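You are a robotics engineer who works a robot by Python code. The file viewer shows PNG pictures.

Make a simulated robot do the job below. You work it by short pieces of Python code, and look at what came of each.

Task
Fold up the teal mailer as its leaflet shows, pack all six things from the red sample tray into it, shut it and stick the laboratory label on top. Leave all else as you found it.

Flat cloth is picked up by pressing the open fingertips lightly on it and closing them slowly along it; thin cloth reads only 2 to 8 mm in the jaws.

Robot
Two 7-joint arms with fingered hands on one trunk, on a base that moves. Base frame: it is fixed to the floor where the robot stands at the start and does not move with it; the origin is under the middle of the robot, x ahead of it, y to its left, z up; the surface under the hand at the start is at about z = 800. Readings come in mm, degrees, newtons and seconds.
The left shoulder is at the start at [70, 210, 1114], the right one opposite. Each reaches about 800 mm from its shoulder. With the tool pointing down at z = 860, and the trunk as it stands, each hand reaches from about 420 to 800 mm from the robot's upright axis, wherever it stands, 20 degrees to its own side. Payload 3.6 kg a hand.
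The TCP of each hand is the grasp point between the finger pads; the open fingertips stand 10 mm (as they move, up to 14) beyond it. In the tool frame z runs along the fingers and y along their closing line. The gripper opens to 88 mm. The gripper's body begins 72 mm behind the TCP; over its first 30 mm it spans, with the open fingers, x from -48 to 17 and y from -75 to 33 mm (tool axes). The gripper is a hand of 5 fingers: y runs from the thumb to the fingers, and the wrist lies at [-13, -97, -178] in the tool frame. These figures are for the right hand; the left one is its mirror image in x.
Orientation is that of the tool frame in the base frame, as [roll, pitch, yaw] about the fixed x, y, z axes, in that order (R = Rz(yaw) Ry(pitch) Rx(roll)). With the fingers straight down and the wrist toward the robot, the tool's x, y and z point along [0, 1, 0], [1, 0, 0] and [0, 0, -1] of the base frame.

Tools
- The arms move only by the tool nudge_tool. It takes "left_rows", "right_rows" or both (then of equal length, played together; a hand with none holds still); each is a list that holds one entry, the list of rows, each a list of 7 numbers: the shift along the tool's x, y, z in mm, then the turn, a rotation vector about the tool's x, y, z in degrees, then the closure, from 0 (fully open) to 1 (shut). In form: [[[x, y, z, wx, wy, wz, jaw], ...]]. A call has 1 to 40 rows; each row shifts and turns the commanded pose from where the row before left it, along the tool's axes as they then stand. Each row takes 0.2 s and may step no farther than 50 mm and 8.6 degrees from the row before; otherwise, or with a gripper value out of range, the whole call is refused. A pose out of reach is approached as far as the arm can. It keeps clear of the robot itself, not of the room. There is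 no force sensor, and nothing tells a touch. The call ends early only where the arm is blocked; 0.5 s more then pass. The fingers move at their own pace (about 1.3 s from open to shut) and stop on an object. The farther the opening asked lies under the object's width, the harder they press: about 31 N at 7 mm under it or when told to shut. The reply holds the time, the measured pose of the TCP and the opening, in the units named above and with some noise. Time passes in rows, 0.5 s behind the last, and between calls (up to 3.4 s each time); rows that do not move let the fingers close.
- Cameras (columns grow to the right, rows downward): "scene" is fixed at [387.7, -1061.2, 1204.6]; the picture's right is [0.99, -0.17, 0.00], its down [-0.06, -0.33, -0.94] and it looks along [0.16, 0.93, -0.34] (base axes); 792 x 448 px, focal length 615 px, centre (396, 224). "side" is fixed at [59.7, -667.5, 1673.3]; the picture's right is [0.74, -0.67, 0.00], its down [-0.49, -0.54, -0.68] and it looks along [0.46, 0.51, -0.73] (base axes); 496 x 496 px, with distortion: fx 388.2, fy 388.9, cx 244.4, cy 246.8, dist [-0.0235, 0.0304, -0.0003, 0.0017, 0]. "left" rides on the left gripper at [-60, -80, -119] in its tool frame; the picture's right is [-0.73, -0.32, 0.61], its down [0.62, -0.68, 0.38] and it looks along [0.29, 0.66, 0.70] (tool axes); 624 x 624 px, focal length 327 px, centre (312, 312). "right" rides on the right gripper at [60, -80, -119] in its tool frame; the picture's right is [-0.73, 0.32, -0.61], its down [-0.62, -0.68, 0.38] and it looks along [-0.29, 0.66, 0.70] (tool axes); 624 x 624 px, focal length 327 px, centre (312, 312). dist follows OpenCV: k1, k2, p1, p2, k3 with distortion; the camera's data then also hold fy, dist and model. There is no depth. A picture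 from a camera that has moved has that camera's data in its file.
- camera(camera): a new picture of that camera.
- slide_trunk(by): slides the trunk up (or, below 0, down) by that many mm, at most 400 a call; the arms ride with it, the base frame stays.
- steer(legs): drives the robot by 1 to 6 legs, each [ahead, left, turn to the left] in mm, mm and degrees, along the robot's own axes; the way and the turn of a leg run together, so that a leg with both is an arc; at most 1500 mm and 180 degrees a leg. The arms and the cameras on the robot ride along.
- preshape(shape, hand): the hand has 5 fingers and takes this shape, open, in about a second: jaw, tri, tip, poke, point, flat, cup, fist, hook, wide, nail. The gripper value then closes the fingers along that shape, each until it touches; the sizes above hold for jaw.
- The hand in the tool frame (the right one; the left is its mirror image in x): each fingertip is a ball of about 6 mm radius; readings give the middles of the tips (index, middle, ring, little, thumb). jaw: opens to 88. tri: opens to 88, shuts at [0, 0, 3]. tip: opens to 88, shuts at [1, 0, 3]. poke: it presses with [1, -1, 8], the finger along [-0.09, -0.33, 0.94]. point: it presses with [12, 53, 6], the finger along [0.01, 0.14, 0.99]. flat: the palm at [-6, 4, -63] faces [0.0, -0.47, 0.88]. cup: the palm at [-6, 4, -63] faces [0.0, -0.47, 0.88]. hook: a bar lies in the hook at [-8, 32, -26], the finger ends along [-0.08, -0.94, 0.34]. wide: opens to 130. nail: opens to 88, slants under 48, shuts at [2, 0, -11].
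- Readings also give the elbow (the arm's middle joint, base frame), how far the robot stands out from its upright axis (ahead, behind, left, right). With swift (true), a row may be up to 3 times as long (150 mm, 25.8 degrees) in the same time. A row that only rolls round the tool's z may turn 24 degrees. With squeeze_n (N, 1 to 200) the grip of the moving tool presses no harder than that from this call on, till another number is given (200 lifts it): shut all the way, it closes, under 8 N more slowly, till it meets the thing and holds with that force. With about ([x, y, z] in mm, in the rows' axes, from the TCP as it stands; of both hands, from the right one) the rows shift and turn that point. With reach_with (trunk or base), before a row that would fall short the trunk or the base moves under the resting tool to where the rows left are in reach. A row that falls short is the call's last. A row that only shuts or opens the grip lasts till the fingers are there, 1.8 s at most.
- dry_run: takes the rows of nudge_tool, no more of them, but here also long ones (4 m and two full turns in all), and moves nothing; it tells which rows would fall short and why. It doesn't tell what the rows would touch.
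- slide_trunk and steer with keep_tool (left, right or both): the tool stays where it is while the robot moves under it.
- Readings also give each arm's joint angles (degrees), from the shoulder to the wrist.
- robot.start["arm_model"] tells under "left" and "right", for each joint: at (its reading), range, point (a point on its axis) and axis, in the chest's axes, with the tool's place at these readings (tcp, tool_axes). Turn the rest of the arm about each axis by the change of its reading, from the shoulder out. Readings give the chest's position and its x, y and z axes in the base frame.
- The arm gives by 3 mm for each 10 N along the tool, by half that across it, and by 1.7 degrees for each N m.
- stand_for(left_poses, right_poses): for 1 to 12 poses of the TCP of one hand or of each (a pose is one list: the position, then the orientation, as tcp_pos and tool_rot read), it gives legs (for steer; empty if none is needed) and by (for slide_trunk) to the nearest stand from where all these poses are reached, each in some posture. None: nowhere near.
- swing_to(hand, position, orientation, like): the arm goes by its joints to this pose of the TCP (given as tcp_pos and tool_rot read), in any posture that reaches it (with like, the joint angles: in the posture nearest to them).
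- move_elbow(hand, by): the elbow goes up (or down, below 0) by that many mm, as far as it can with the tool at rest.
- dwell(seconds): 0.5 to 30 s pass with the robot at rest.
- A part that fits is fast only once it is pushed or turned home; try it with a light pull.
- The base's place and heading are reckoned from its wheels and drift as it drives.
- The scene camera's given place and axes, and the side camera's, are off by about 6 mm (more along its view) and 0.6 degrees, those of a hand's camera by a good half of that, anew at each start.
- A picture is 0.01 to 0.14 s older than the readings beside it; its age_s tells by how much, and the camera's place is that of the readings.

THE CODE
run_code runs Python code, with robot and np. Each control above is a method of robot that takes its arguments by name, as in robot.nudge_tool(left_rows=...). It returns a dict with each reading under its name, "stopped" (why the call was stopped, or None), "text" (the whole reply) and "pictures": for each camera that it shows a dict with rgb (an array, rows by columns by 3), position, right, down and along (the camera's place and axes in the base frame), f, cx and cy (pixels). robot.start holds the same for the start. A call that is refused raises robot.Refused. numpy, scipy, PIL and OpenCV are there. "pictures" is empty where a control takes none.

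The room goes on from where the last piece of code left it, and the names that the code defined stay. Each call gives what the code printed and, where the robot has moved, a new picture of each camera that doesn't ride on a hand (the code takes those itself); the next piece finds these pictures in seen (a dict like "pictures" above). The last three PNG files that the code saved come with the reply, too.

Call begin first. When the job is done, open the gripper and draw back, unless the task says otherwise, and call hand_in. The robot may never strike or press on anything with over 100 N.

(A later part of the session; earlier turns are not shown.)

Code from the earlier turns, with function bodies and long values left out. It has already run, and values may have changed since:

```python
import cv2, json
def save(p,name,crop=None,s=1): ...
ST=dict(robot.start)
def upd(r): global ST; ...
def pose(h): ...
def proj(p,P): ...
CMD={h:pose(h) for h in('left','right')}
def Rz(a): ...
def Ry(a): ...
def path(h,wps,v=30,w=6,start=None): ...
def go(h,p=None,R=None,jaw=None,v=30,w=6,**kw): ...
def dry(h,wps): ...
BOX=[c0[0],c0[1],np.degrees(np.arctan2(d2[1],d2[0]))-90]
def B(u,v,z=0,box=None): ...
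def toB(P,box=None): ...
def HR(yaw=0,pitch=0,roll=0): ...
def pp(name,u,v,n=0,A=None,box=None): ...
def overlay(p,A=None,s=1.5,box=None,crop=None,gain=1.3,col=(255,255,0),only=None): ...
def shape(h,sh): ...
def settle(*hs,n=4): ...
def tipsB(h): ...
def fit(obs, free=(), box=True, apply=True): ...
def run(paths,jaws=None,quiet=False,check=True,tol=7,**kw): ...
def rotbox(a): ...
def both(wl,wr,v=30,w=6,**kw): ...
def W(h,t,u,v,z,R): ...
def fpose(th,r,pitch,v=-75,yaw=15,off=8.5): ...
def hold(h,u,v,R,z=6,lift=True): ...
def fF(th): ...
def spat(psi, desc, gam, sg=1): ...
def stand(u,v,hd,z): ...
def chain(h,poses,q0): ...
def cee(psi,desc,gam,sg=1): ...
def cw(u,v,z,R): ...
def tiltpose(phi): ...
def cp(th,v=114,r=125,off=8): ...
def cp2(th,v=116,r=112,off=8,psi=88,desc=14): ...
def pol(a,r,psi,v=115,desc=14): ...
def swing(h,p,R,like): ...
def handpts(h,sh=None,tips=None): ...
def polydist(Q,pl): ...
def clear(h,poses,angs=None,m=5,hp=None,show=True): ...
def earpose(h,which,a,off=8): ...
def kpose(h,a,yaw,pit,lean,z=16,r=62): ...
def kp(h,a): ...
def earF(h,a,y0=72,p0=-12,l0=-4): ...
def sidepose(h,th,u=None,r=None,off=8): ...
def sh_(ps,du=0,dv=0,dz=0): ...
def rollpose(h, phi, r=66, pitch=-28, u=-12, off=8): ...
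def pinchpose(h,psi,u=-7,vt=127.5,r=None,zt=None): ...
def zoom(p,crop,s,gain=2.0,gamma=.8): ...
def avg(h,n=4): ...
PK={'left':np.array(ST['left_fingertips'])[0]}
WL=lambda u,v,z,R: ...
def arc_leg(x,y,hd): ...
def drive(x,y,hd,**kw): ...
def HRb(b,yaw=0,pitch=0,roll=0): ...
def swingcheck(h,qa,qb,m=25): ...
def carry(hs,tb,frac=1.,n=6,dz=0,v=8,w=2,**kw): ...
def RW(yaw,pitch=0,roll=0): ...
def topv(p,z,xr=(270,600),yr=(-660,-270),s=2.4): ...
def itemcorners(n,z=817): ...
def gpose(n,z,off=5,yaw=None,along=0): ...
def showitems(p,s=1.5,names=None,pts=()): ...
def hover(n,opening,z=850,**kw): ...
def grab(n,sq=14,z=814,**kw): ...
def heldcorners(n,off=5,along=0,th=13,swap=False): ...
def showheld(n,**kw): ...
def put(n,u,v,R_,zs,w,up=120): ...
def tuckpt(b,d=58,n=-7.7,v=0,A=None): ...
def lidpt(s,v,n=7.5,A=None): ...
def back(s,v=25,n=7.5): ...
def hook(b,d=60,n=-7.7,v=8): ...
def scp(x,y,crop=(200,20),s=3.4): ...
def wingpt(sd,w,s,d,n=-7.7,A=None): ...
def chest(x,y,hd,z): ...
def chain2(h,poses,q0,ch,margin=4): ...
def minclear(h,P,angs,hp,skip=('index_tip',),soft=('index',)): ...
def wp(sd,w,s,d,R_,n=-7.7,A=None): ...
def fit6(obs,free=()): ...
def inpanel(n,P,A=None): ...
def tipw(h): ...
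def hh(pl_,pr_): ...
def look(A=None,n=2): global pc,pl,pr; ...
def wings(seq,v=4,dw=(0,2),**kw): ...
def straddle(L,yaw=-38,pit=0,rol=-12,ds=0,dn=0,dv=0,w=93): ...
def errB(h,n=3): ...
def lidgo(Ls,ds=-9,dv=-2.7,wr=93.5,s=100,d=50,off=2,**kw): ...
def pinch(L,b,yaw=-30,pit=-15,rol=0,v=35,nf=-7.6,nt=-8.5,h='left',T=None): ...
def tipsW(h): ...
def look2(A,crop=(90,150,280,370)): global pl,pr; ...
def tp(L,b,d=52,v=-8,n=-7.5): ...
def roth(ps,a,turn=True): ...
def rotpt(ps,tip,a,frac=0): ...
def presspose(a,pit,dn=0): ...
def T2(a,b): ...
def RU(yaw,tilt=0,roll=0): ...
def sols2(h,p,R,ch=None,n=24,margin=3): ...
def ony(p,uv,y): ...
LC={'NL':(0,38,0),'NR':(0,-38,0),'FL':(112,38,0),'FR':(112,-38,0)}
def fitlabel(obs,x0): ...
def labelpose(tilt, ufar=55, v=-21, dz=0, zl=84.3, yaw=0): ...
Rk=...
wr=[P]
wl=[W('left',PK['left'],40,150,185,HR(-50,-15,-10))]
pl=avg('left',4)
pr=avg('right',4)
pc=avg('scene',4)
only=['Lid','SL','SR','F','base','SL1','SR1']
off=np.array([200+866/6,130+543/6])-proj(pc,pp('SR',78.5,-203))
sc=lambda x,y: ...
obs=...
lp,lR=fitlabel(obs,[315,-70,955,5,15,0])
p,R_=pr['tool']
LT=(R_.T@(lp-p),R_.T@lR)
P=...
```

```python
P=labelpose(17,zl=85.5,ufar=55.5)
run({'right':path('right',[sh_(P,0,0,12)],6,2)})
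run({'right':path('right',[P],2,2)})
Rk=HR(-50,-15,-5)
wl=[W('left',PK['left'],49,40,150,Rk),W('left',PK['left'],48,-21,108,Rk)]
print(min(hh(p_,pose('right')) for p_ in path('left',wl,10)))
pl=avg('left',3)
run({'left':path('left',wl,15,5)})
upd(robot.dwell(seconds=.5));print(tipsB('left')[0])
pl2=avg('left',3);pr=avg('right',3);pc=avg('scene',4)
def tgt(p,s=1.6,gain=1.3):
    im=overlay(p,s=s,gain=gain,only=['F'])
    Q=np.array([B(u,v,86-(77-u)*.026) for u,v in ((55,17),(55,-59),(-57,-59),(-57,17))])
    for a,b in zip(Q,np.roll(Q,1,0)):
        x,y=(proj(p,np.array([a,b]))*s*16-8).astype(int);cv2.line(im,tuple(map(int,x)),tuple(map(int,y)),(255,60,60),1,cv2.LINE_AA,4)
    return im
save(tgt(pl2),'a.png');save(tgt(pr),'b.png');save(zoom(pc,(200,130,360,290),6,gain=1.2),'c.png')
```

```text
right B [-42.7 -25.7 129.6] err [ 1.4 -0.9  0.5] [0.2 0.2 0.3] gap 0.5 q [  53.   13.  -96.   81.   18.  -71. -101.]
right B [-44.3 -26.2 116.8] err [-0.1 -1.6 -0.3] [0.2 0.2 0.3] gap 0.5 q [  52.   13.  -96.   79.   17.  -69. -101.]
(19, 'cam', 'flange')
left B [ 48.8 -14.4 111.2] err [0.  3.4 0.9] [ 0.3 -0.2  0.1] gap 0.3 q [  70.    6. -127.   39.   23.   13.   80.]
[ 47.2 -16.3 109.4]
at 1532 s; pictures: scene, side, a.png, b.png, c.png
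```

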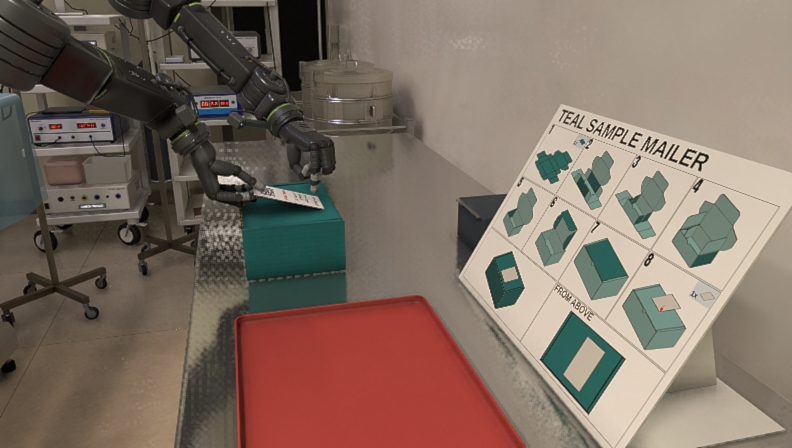

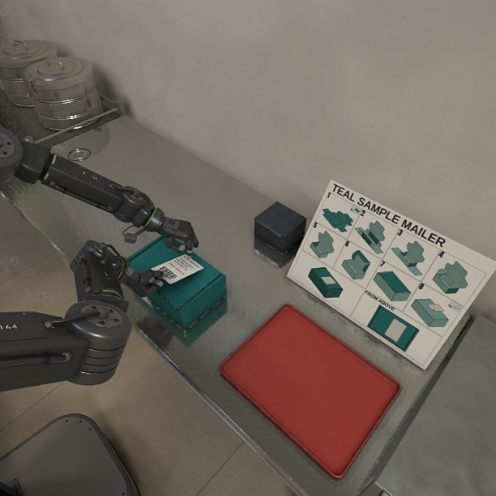

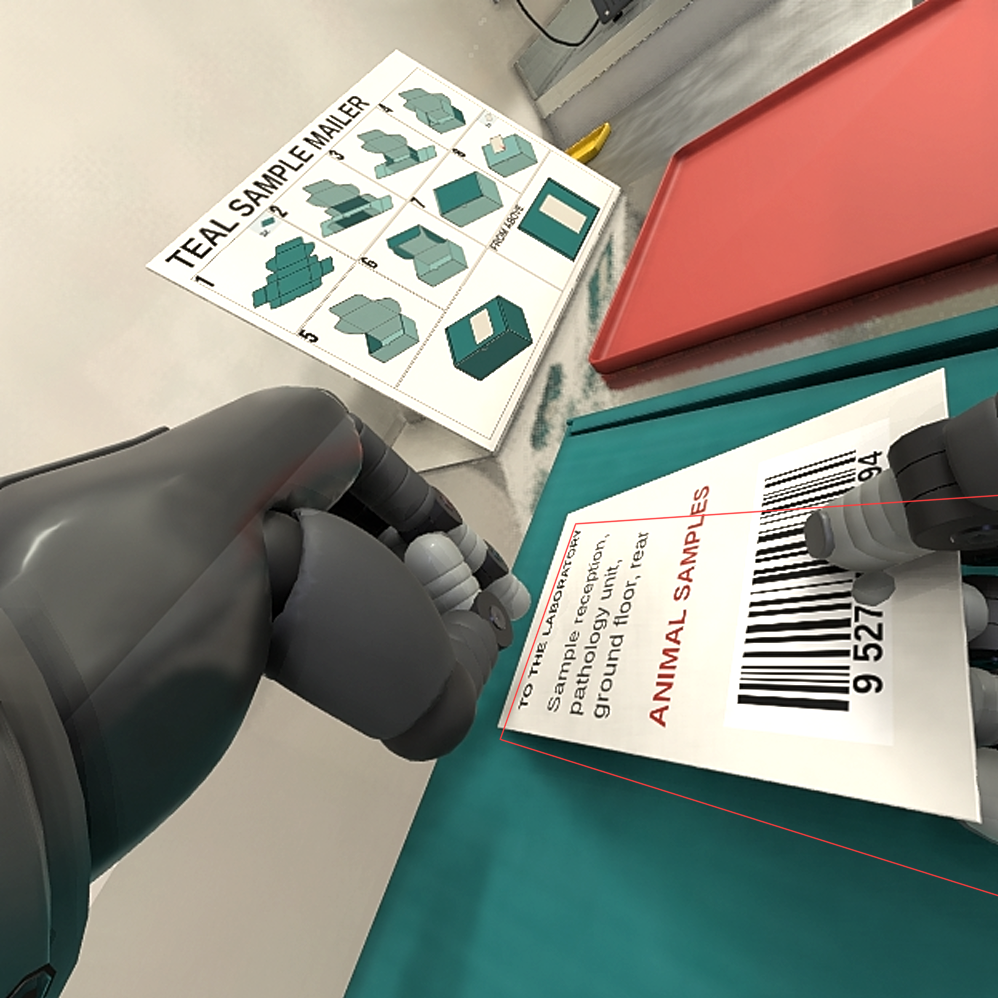

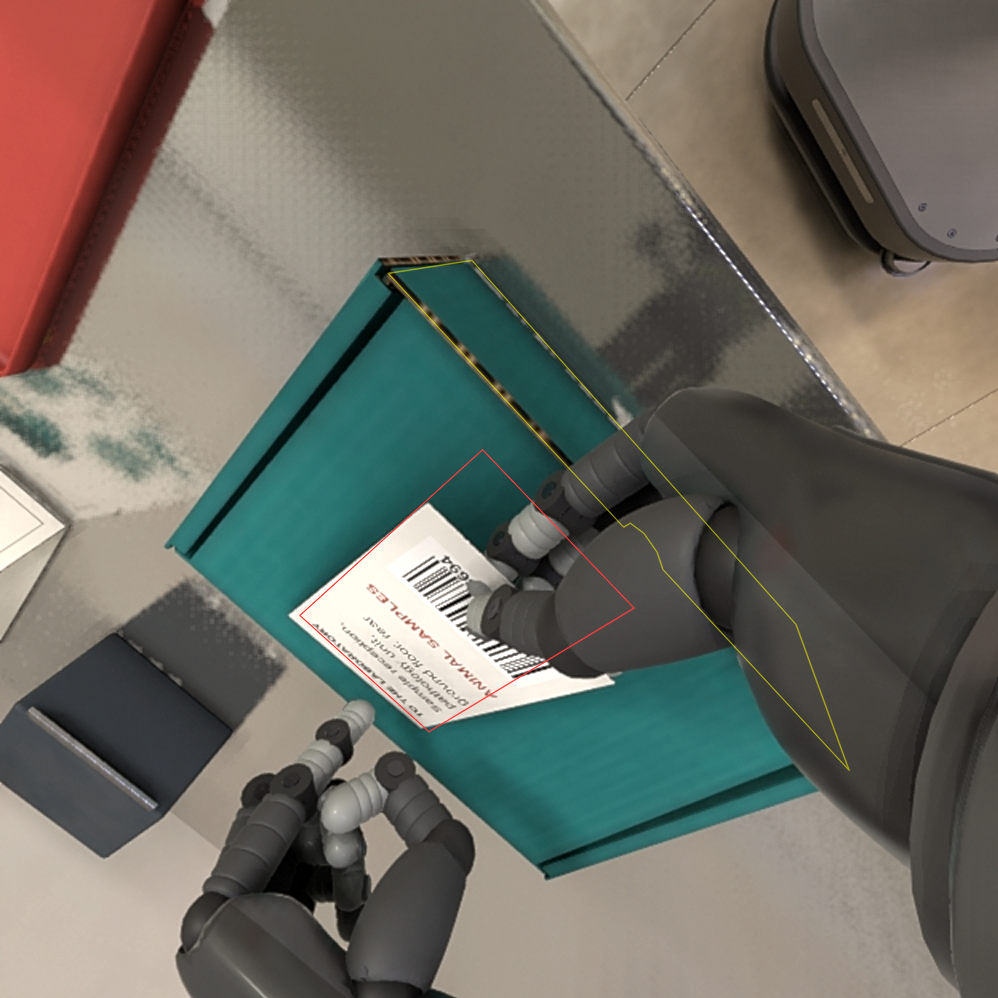

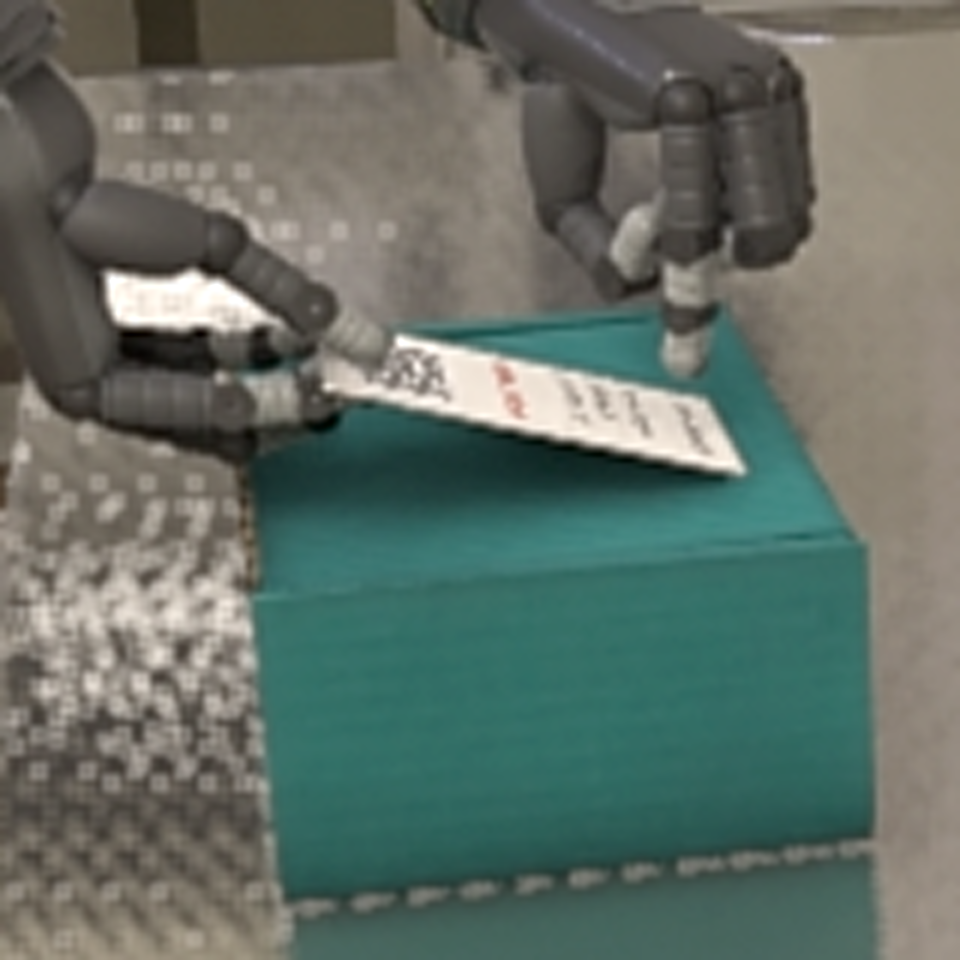

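```python
PK['left']=np.array([-2.4,.5,2.4])
Pp=lambda z,u=47,v=-25:W('left',PK['left'],u,v,z,Rk)
print(hh(Pp(90),pose('right')))
go('left',*Pp(99),v=3,quiet=True);e0=errB('left',2);print(e0,tipsB('left')[0])
for z in (96,94,92.5):
    go('left',*Pp(z),v=1,quiet=True);e=errB('left',2);print(z,e,tipsB('left')[0])
    if e[2]-e0[2]>1.3: break
pl2=avg('left',2);pr=avg('right',2);pc=avg('scene',3)
save(tgt(pl2),'a.png');save(tgt(pr),'b.png');save(zoom(pc,(200,130,360,290),6,gain=1.2),'c.png')
for du,dz in ((0,0),(-10,-2),(-18,-6),(-26,-10),(-34,-12)):
    print(du,dz,end=' ');clear('right',[sh_(CMD['right'],du,0,dz)],m=7,hp=handpts('right',tips=np.array([[4.5,11,4],[-10,11,3],[-23,11,0],[-36,13,-10],[0,-11,2]])))
```

```text
(18, 'cam', 'flange')
[-0.8  2.1 -0.5] [ 45.8 -22.6  98.6]
96 [1.4 1.1 0.8] [ 47.8 -23.5  97.5]
94 [ 1.6  0.5 -1.1] [ 48.7 -24.1  92.2]
92.5 [0.9 1.4 0.9] [ 48.7 -22.8  93. ]
0 0 right 1 poses; ring/F:1.0@0, middle/F:2.5@0, ring/Lid:2.6@0, ring/Tuck:2.7@0, little/F:3.9@0, middle/Lid:4.5@0, middle/Tuck:4.5@0, index/F:4.8@0, little/Lid:5.6@0, little/Tuck:5.6@0, index/Lid:6.5@0, index/Tuck:6.5@0
-10 -2 right 1 poses; ring/F:1.9@0, middle/F:2.3@0, ring/Lid:2.4@0, ring/Tuck:2.4@0, index/F:4.2@0, little/F:4.4@0, middle/Lid:4.4@0, middle/Tuck:4.5@0, index/Lid:6.5@0, index/Tuck:6.5@0
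-18 -6 right 1 poses; middle/F:0.0@0, ring/F:1.0@0, index/F:1.6@0, ring/Lid:2.7@0, ring/Tuck:2.7@0, middle/Lid:3.2@0, middle/Tuck:3.2@0, index/Lid:4.3@0, index/Tuck:4.3@0, little/F:4.9@0, little_tip/F:6.0@0
-26 -10 right 1 poses; middle/F:0.9@0, index/F:1.8@0, ring/F:2.4@0, middle/Lid:3.5@0, middle/Tuck:3.5@0, ring/Lid:3.9@0, ring/Tuck:3.9@0, middle_tip/F:4.4@0, ring_tip/Lid:4.4@0, ring_tip/Tuck:4.4@0, ring_tip/F:4.6@0, index/Lid:4.9@0, index/Tuck:4.9@0, middle_tip/Lid:5.1@0, middle_tip/Tuck:5.1@0, little_tip/F:5.9@0, index_tip/F:6.6@0
-34 -12 right 1 poses; middle_tip/F:2.8@0, middle/F:3.7@0, index_tip/F:4.2@0, index/F:4.3@0, ring_tip/F:5.2@0, middle_tip/Lid:5.8@0, middle_tip/Tuck:5.8@0, ring/F:6.7@0, index_tip/Lid:6.9@0, index_tip/Tuck:6.9@0
at 1540 s; pictures: scene, side, a.png, b.png, c.png
```

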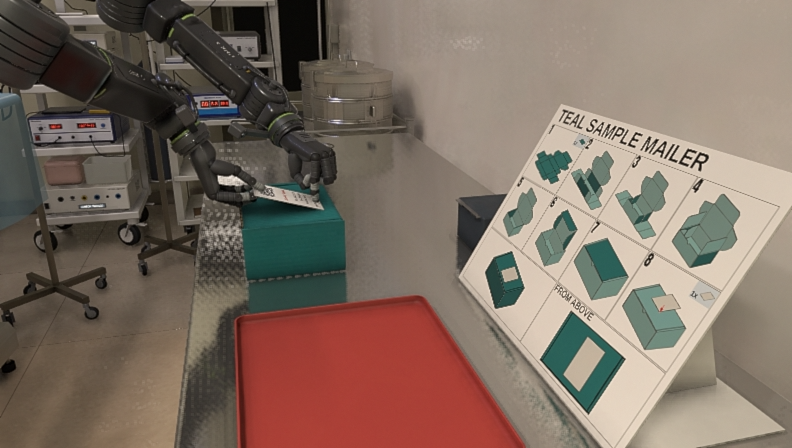

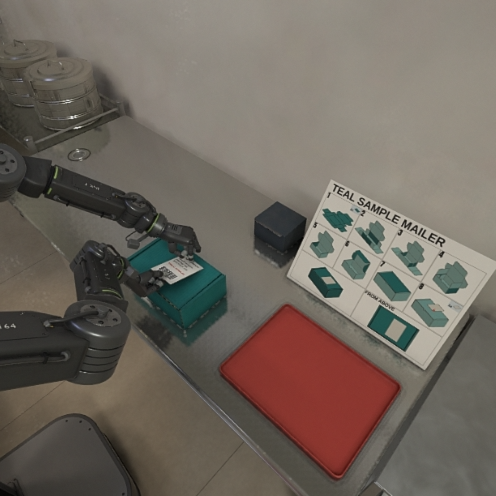

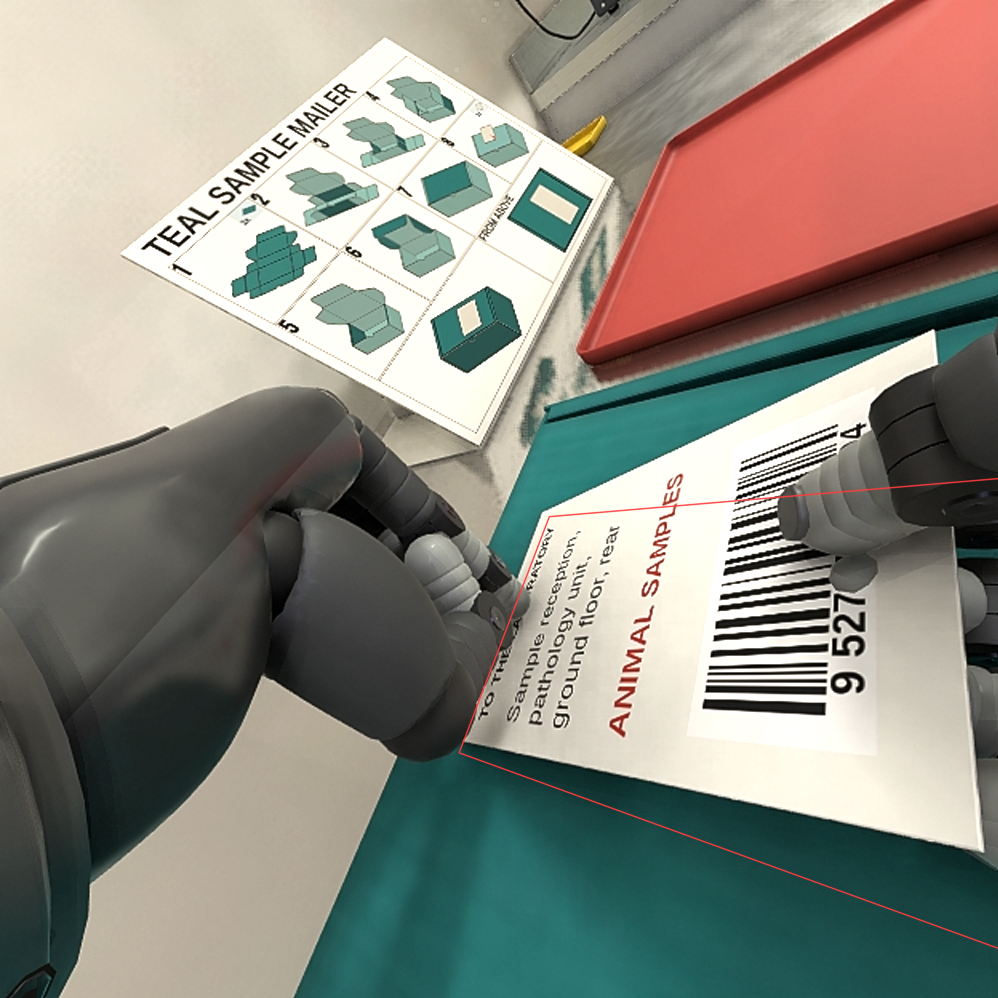

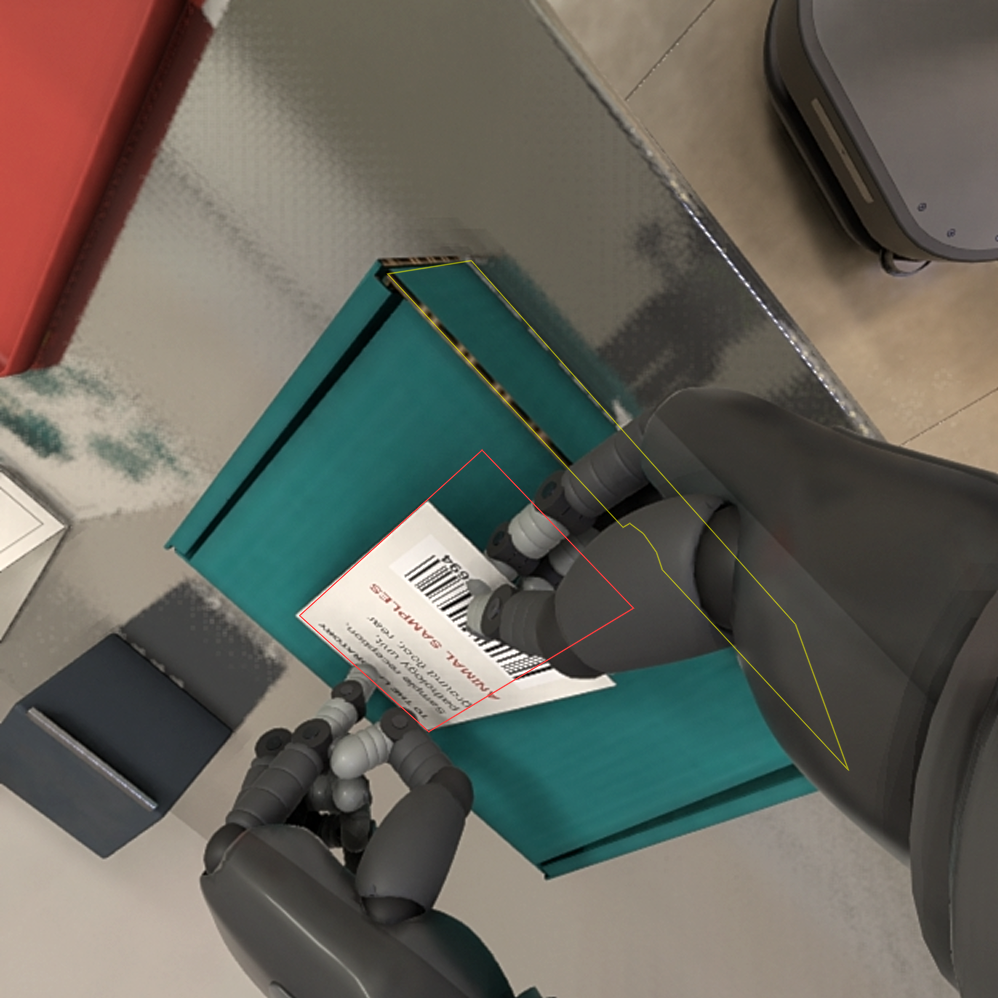

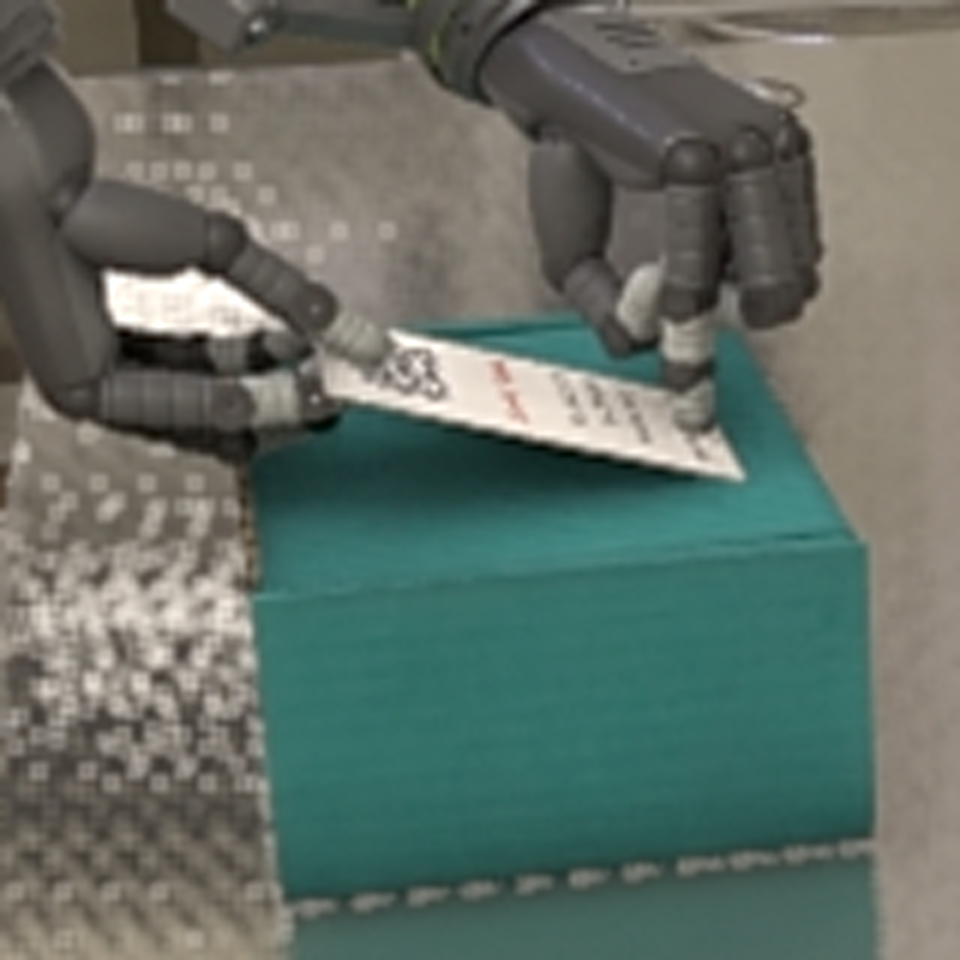

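```python
go('left',*Pp(91.2),v=1,quiet=True)
go('right',jaw=.89,quiet=True);upd(robot.dwell(seconds=1))
print(ST['right_fingertips'],ST['right_finger_gap'],errB('left',2),errB('right',1))
pl2=avg('left',2);pr=avg('right',2);pc=avg('scene',3)
save(tgt(pl2),'a.png');save(tgt(pr),'b.png');save(zoom(pc,(200,130,360,290),6,gain=1.2),'c.png')
```

```text
[[5.4, 11.2, 4.8], [-9.7, 11.4, 3.6], [-23.0, 11.0, 0.1], [-35.2, 13.4, -10.8], [-0.1, -11.1, 3.4]] 8.1 [0.3 1.9 1.4] [ 1.3  0.1 -0.2]
at 1546 s; pictures: scene, side, a.png, b.png, c.png
```

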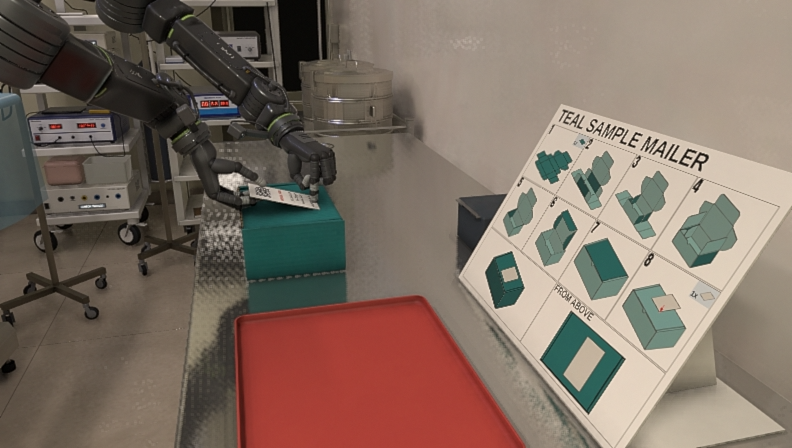

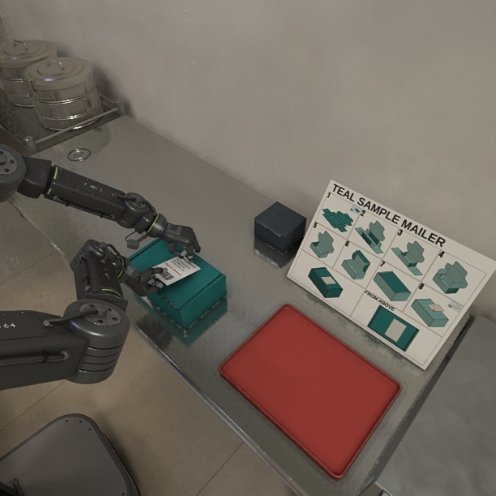

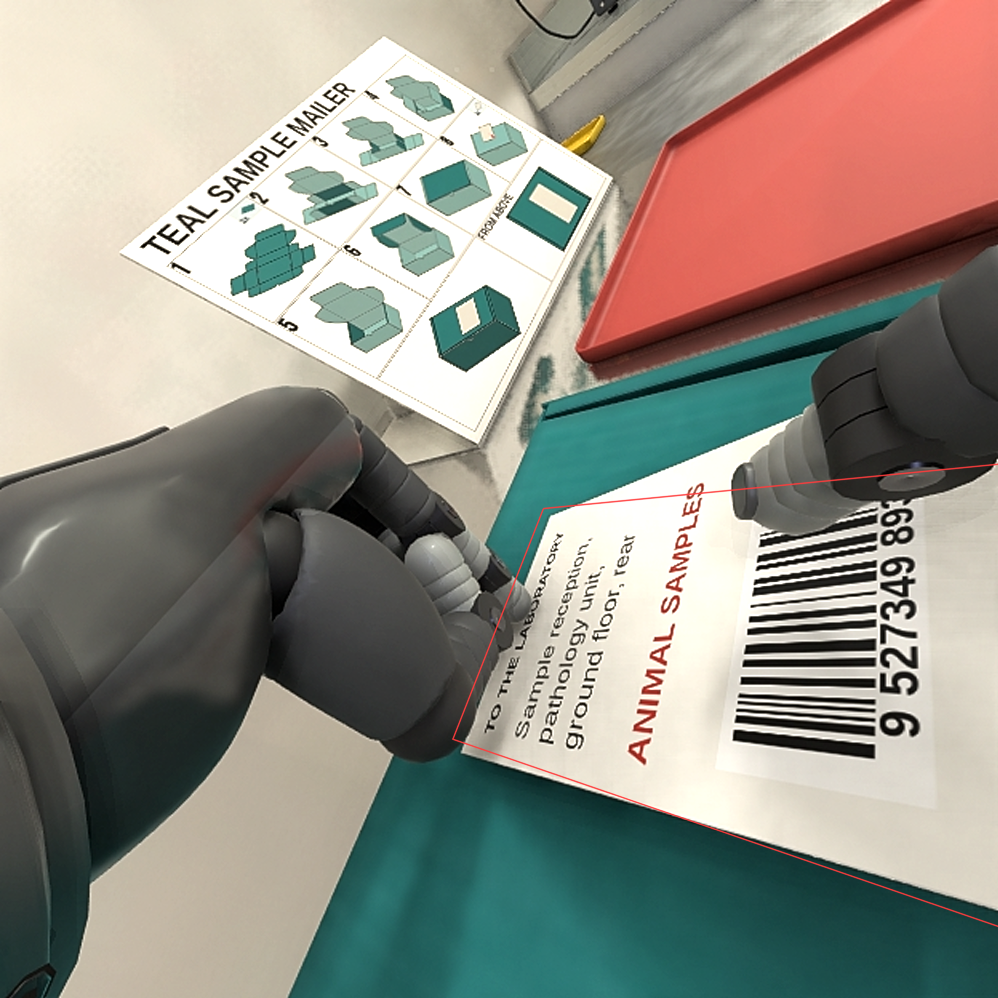

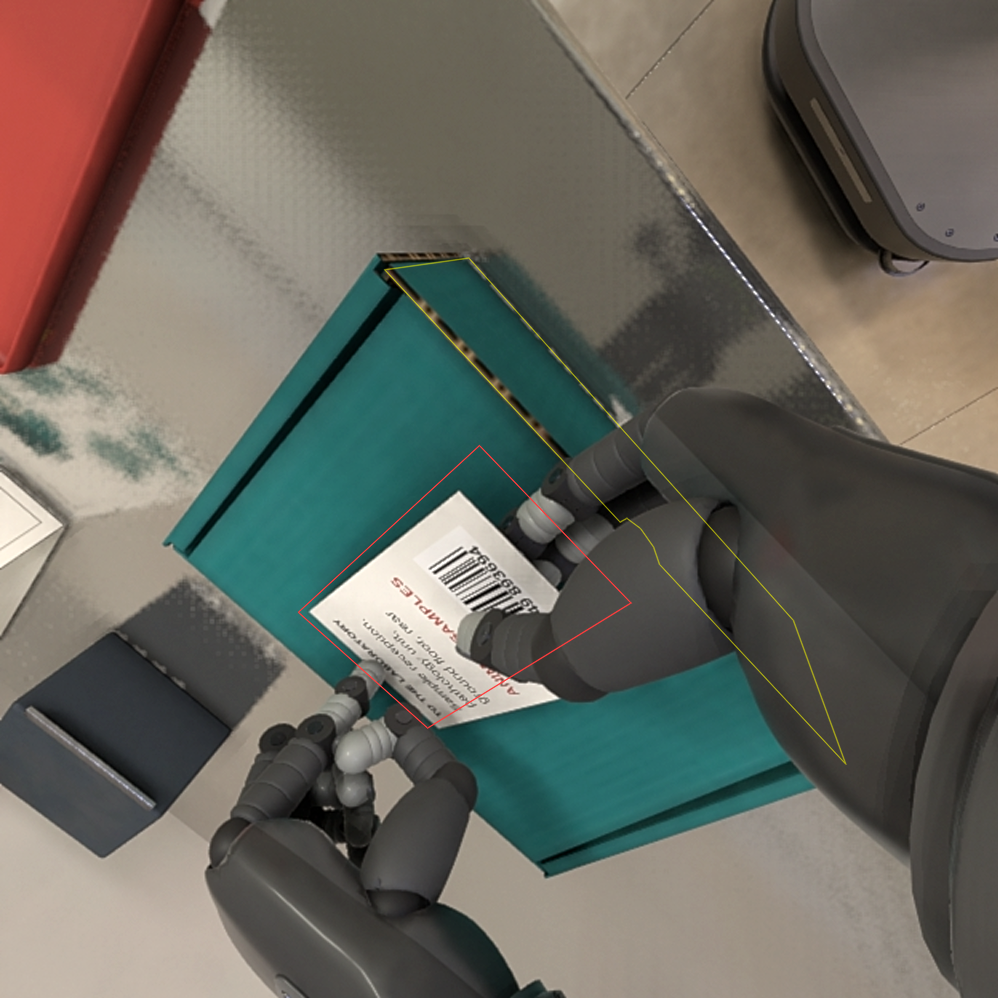

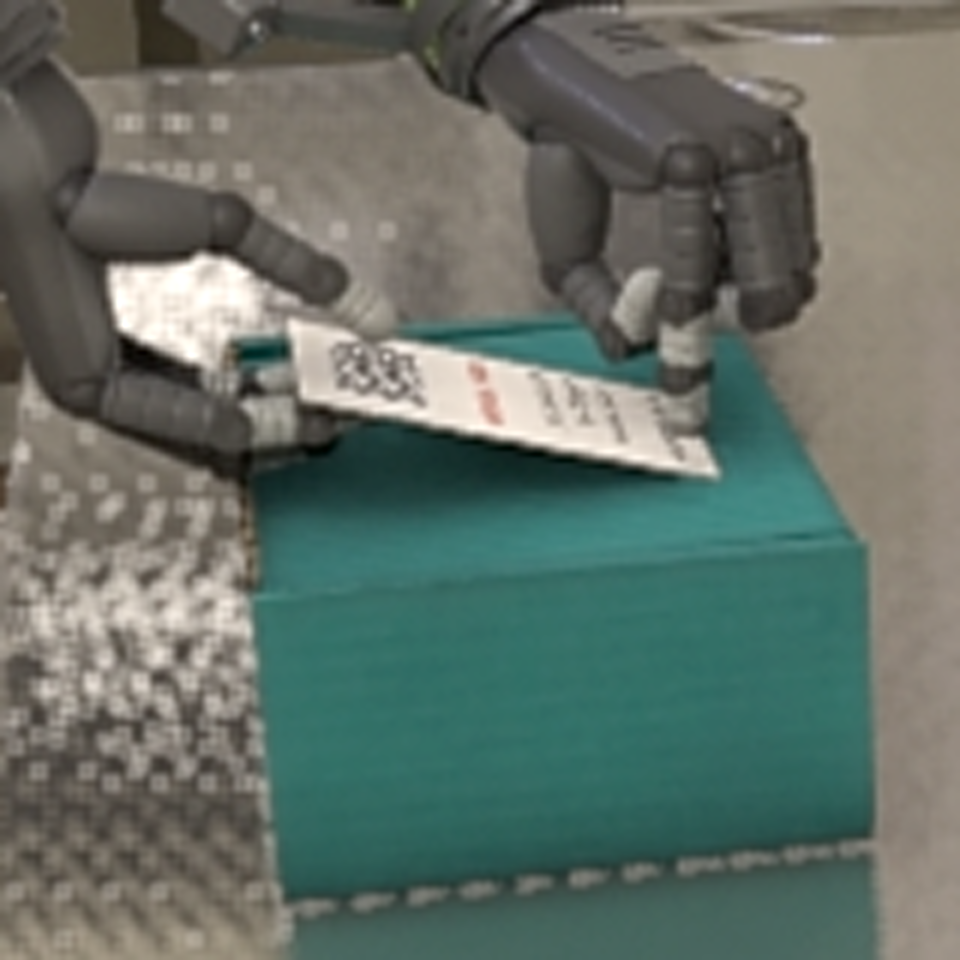

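```python
go('left',*Pp(104),v=3,quiet=True)
go('right',*sh_(CMD['right'],0,0,2),v=1,quiet=True)
go('right',*sh_(CMD['right'],8,-2,1),v=1.5,quiet=True)
upd(robot.dwell(seconds=1))
pl2=avg('left',2);pr=avg('right',2);pc=avg('scene',3)
save(tgt(pl2),'a.png');save(tgt(pr),'b.png');save(zoom(pc,(200,130,360,290),6,gain=1.2),'c.png')
```

```text
at 1551 s; pictures: scene, side, a.png, b.png, c.png
```

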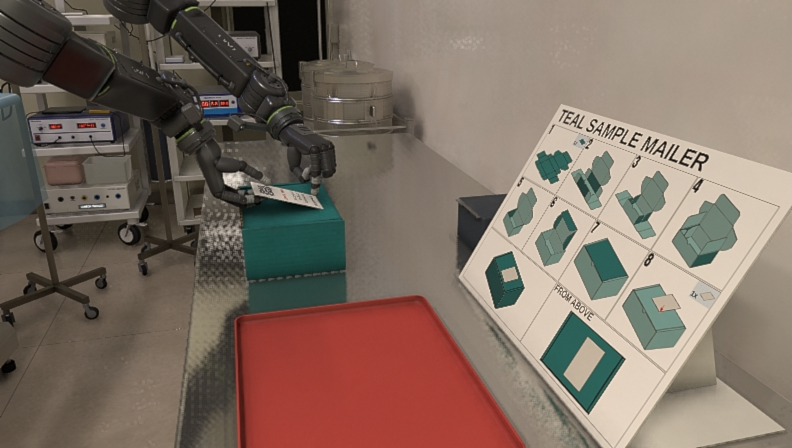

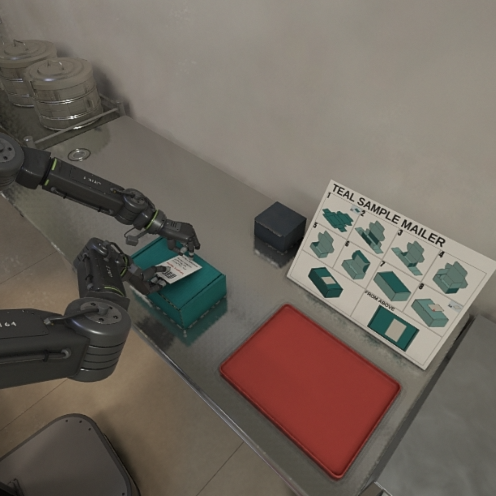

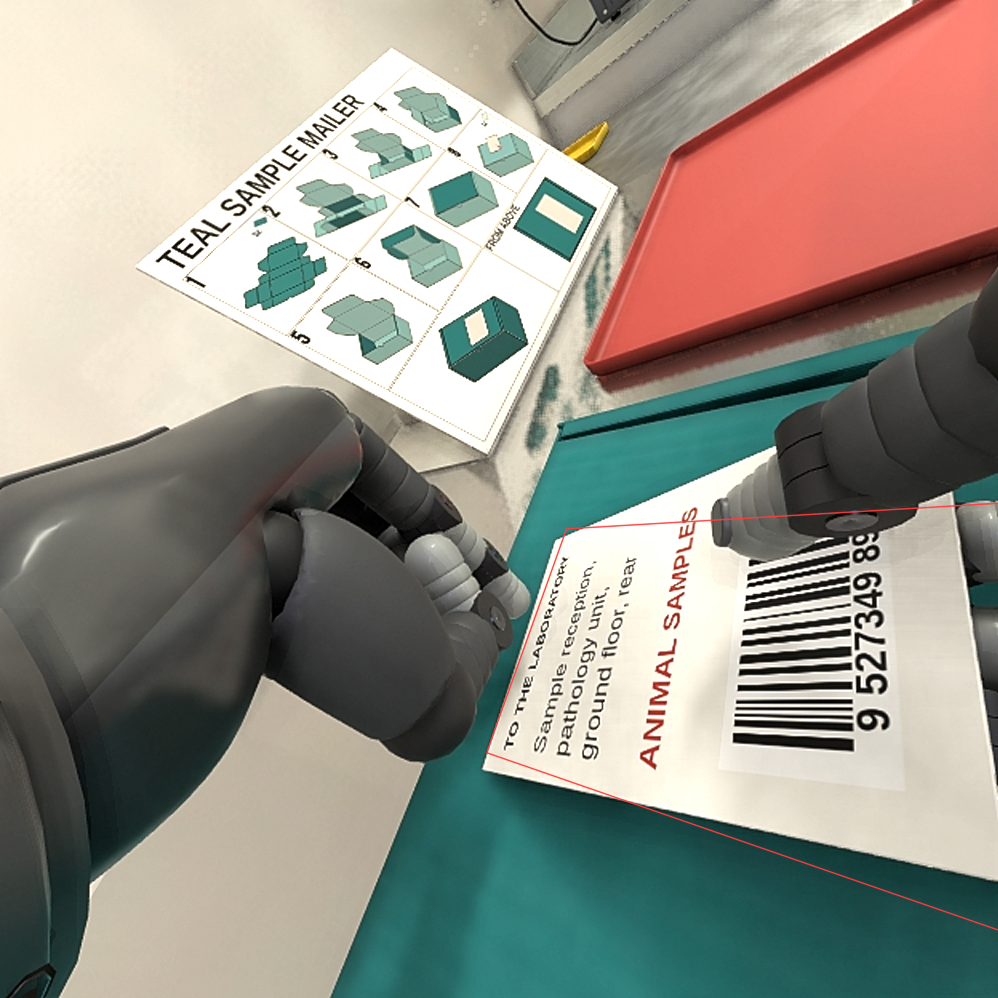

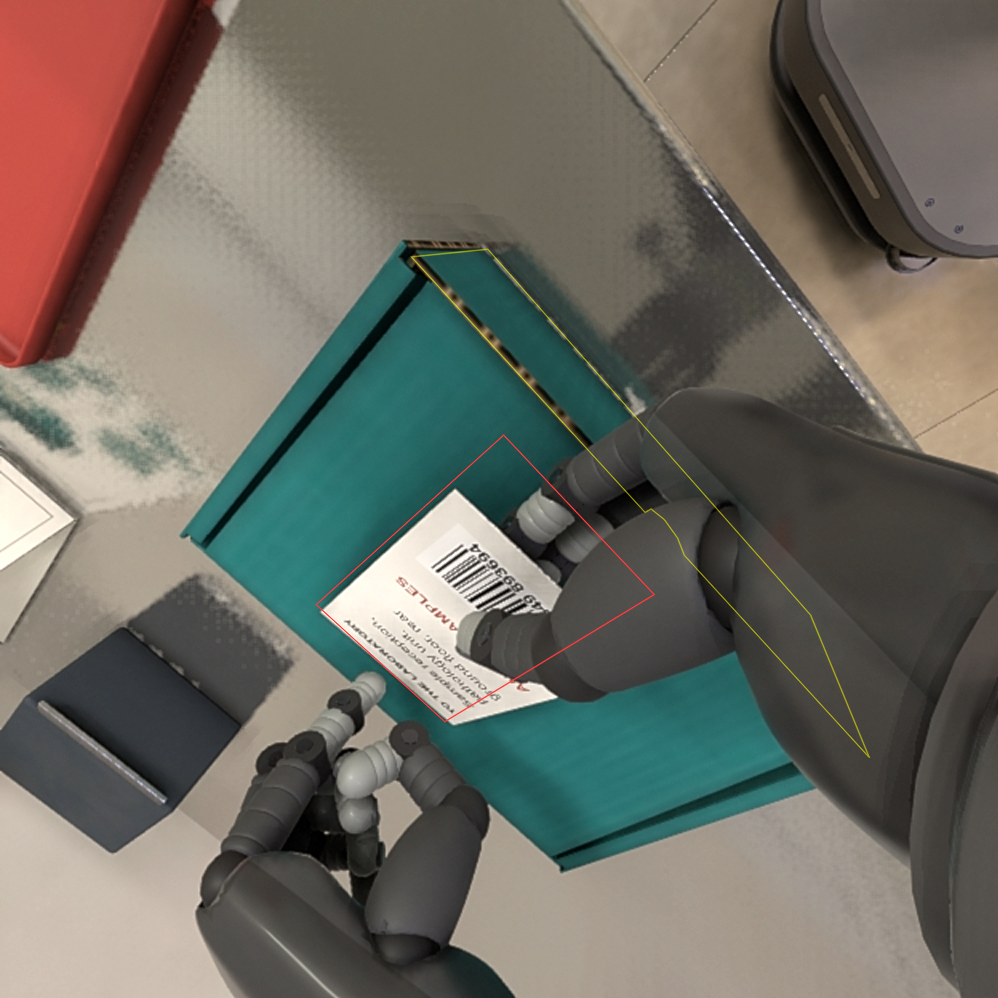

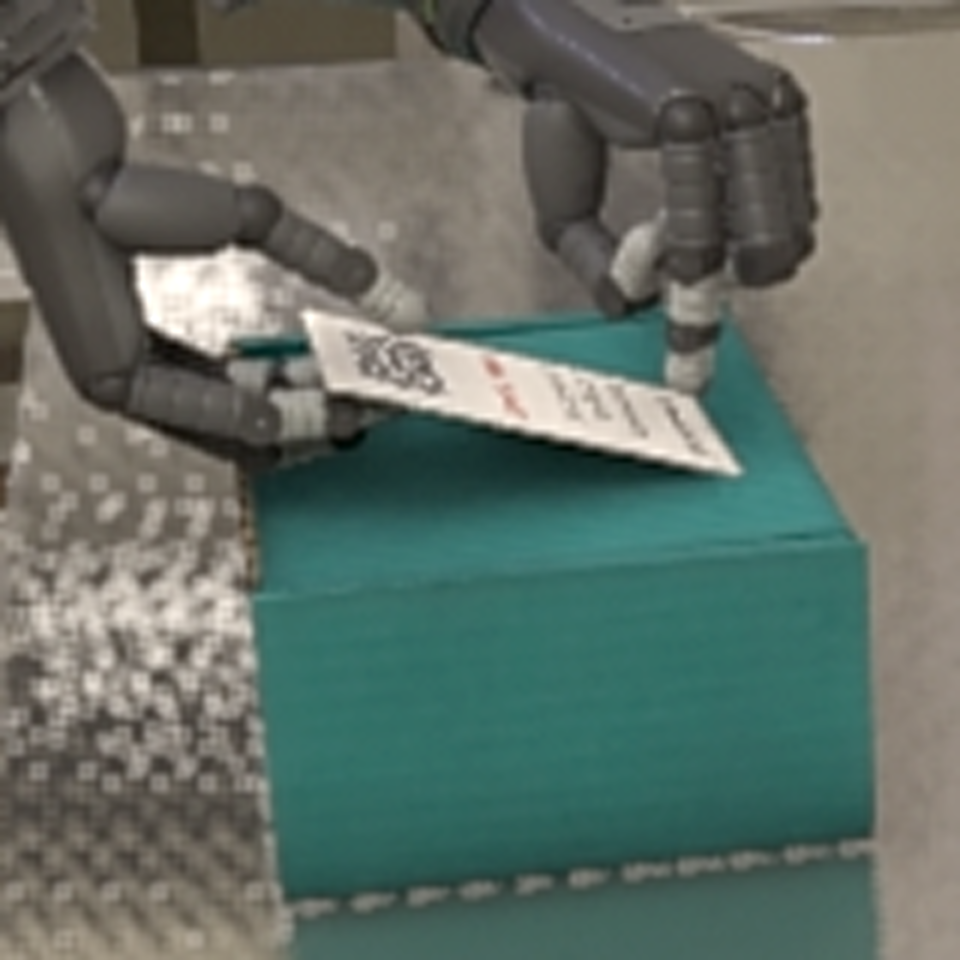

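```python
go('left',*sh_(CMD['left'],10,25,14),v=8,quiet=True)
obs=[(pr,'NR',np.array((457,490))/1.6,1),(pr,'FR',np.array((321,611))/1.6,1),(pr,'FL',np.array((453,724))/1.6,1),
(pl2,'FL',np.array((483,769))/1.6,1),(pl2,'FR',np.array((556,537))/1.6,1),(pc,'FL',sc(697,393),1),(pc,'FR',sc(742,473),1),(pc,'NR',sc(329,392),1),(pc,'NL',sc(302,311),1)]
lp,lR=fitlabel(obs,[315,-70,915,5,15,0])
print({k:toB(lp+lR@np.array(c)).round(1).tolist() for k,c in LC.items()})
print([(lR.T@(t-lp)).round(1).tolist() for t in tipsW('right')])
E=lp+lR@np.array([112,0,0.])
def rotE(ps,a):
    Rr_=Rz(BOX[2])@Ry(a)@Rz(-BOX[2]);return (E+Rr_@(ps[0]-E),Rr_@ps[1])
print(dry('right',[rotE(CMD['right'],10),rotE(CMD['right'],20)])['text'][:30],hh(pose('left'),rotE(CMD['right'],10)),hh(pose('left'),rotE(CMD['right'],20)))
```

```text
[315.9 -72.4 919.    7.2  16.9  -0.1] [-0.2  0.4 -0.2  1.7  0.3  2.1  1.1 -0.6  2.1 -0.2 -0.3  0.5  0.3  0.1  0.8  0.4  1.4  1.3]
{'NL': [-54.2, 16.5, 118.9], 'NR': [-51.1, -59.4, 119.0], 'FL': [52.9, 20.9, 86.4], 'FR': [56.0, -55.1, 86.5]}
[[20.1, -14.1, -5.5], [18.8, 0.8, -6.7], [17.3, 14.3, -9.0], [7.2, 26.9, -12.8], [19.7, -5.6, 15.9]]
every row is in reach
right fingertips at the last pose, as now bent (base frame): [[348.0, -83.0, 938.0], [345.0, -69.0, 937.0], [340.0, -56.0, 937.0], [329.0, -44.0, 940.0], [359.0, -74.0, 955.0]]
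every row is in reach
right fi (19, 'cam', 'flange') (14, 'cam', 'palm')
at 1552 s; pictures: scene, side
```

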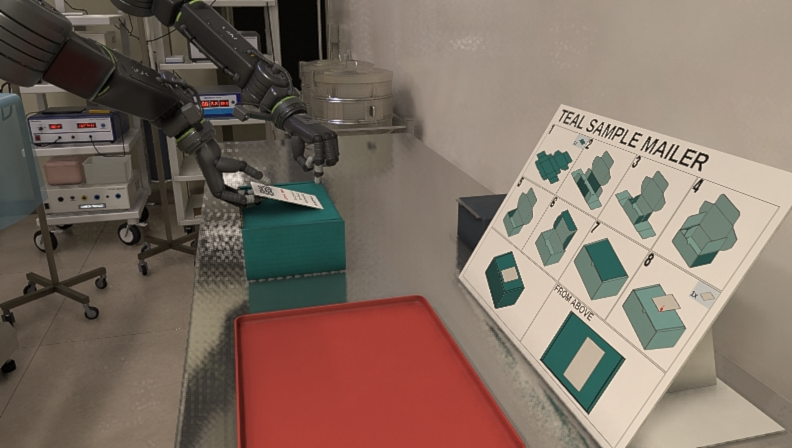

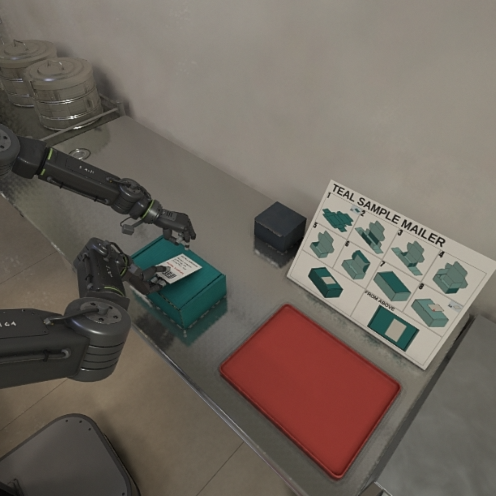

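```python
go('left',*sh_(CMD['left'],5,55,15),v=15,quiet=True)
r0=sh_(CMD['right'],0,3,0)
run({'right':path('right',[r0,rotE(r0,6),rotE(r0,12)],3,2)})
upd(robot.dwell(seconds=.5));pc0=avg('scene',3)
def alongL(th): return Rz(BOX[2])@np.array([-np.cos(np.radians(th)),0,np.sin(np.radians(th))])
go('right',CMD['right'][0]+alongL(29)*6,v=1.5)
upd(robot.dwell(seconds=.5))
pl2=avg('left',2);pr=avg('right',2);pc=avg('scene',3)
save(tgt(pl2),'a.png');save(tgt(pr),'b.png');save(np.vstack([zoom(pc0,(200,150,360,230),7,gain=1.2),zoom(pc,(200,150,360,230),7,gain=1.2)]),'c.png')
```

```text
right B [-27.8 -23.6 136.6] err [-0.7  0.  -1.6] [ 0.1 -0.2  0.2] gap 8.1 q [  57.   11.  -91.   74.   34.  -72. -114.]
right B [-30.9 -25.7 140.9] err [ 1.6 -1.9 -0.2] [ 0.2 -0.3  0.3] gap 8.1 q [  57.   11.  -91.   76.   34.  -73. -113.]
at 1558 s; pictures: scene, side, a.png, b.png, c.png
```

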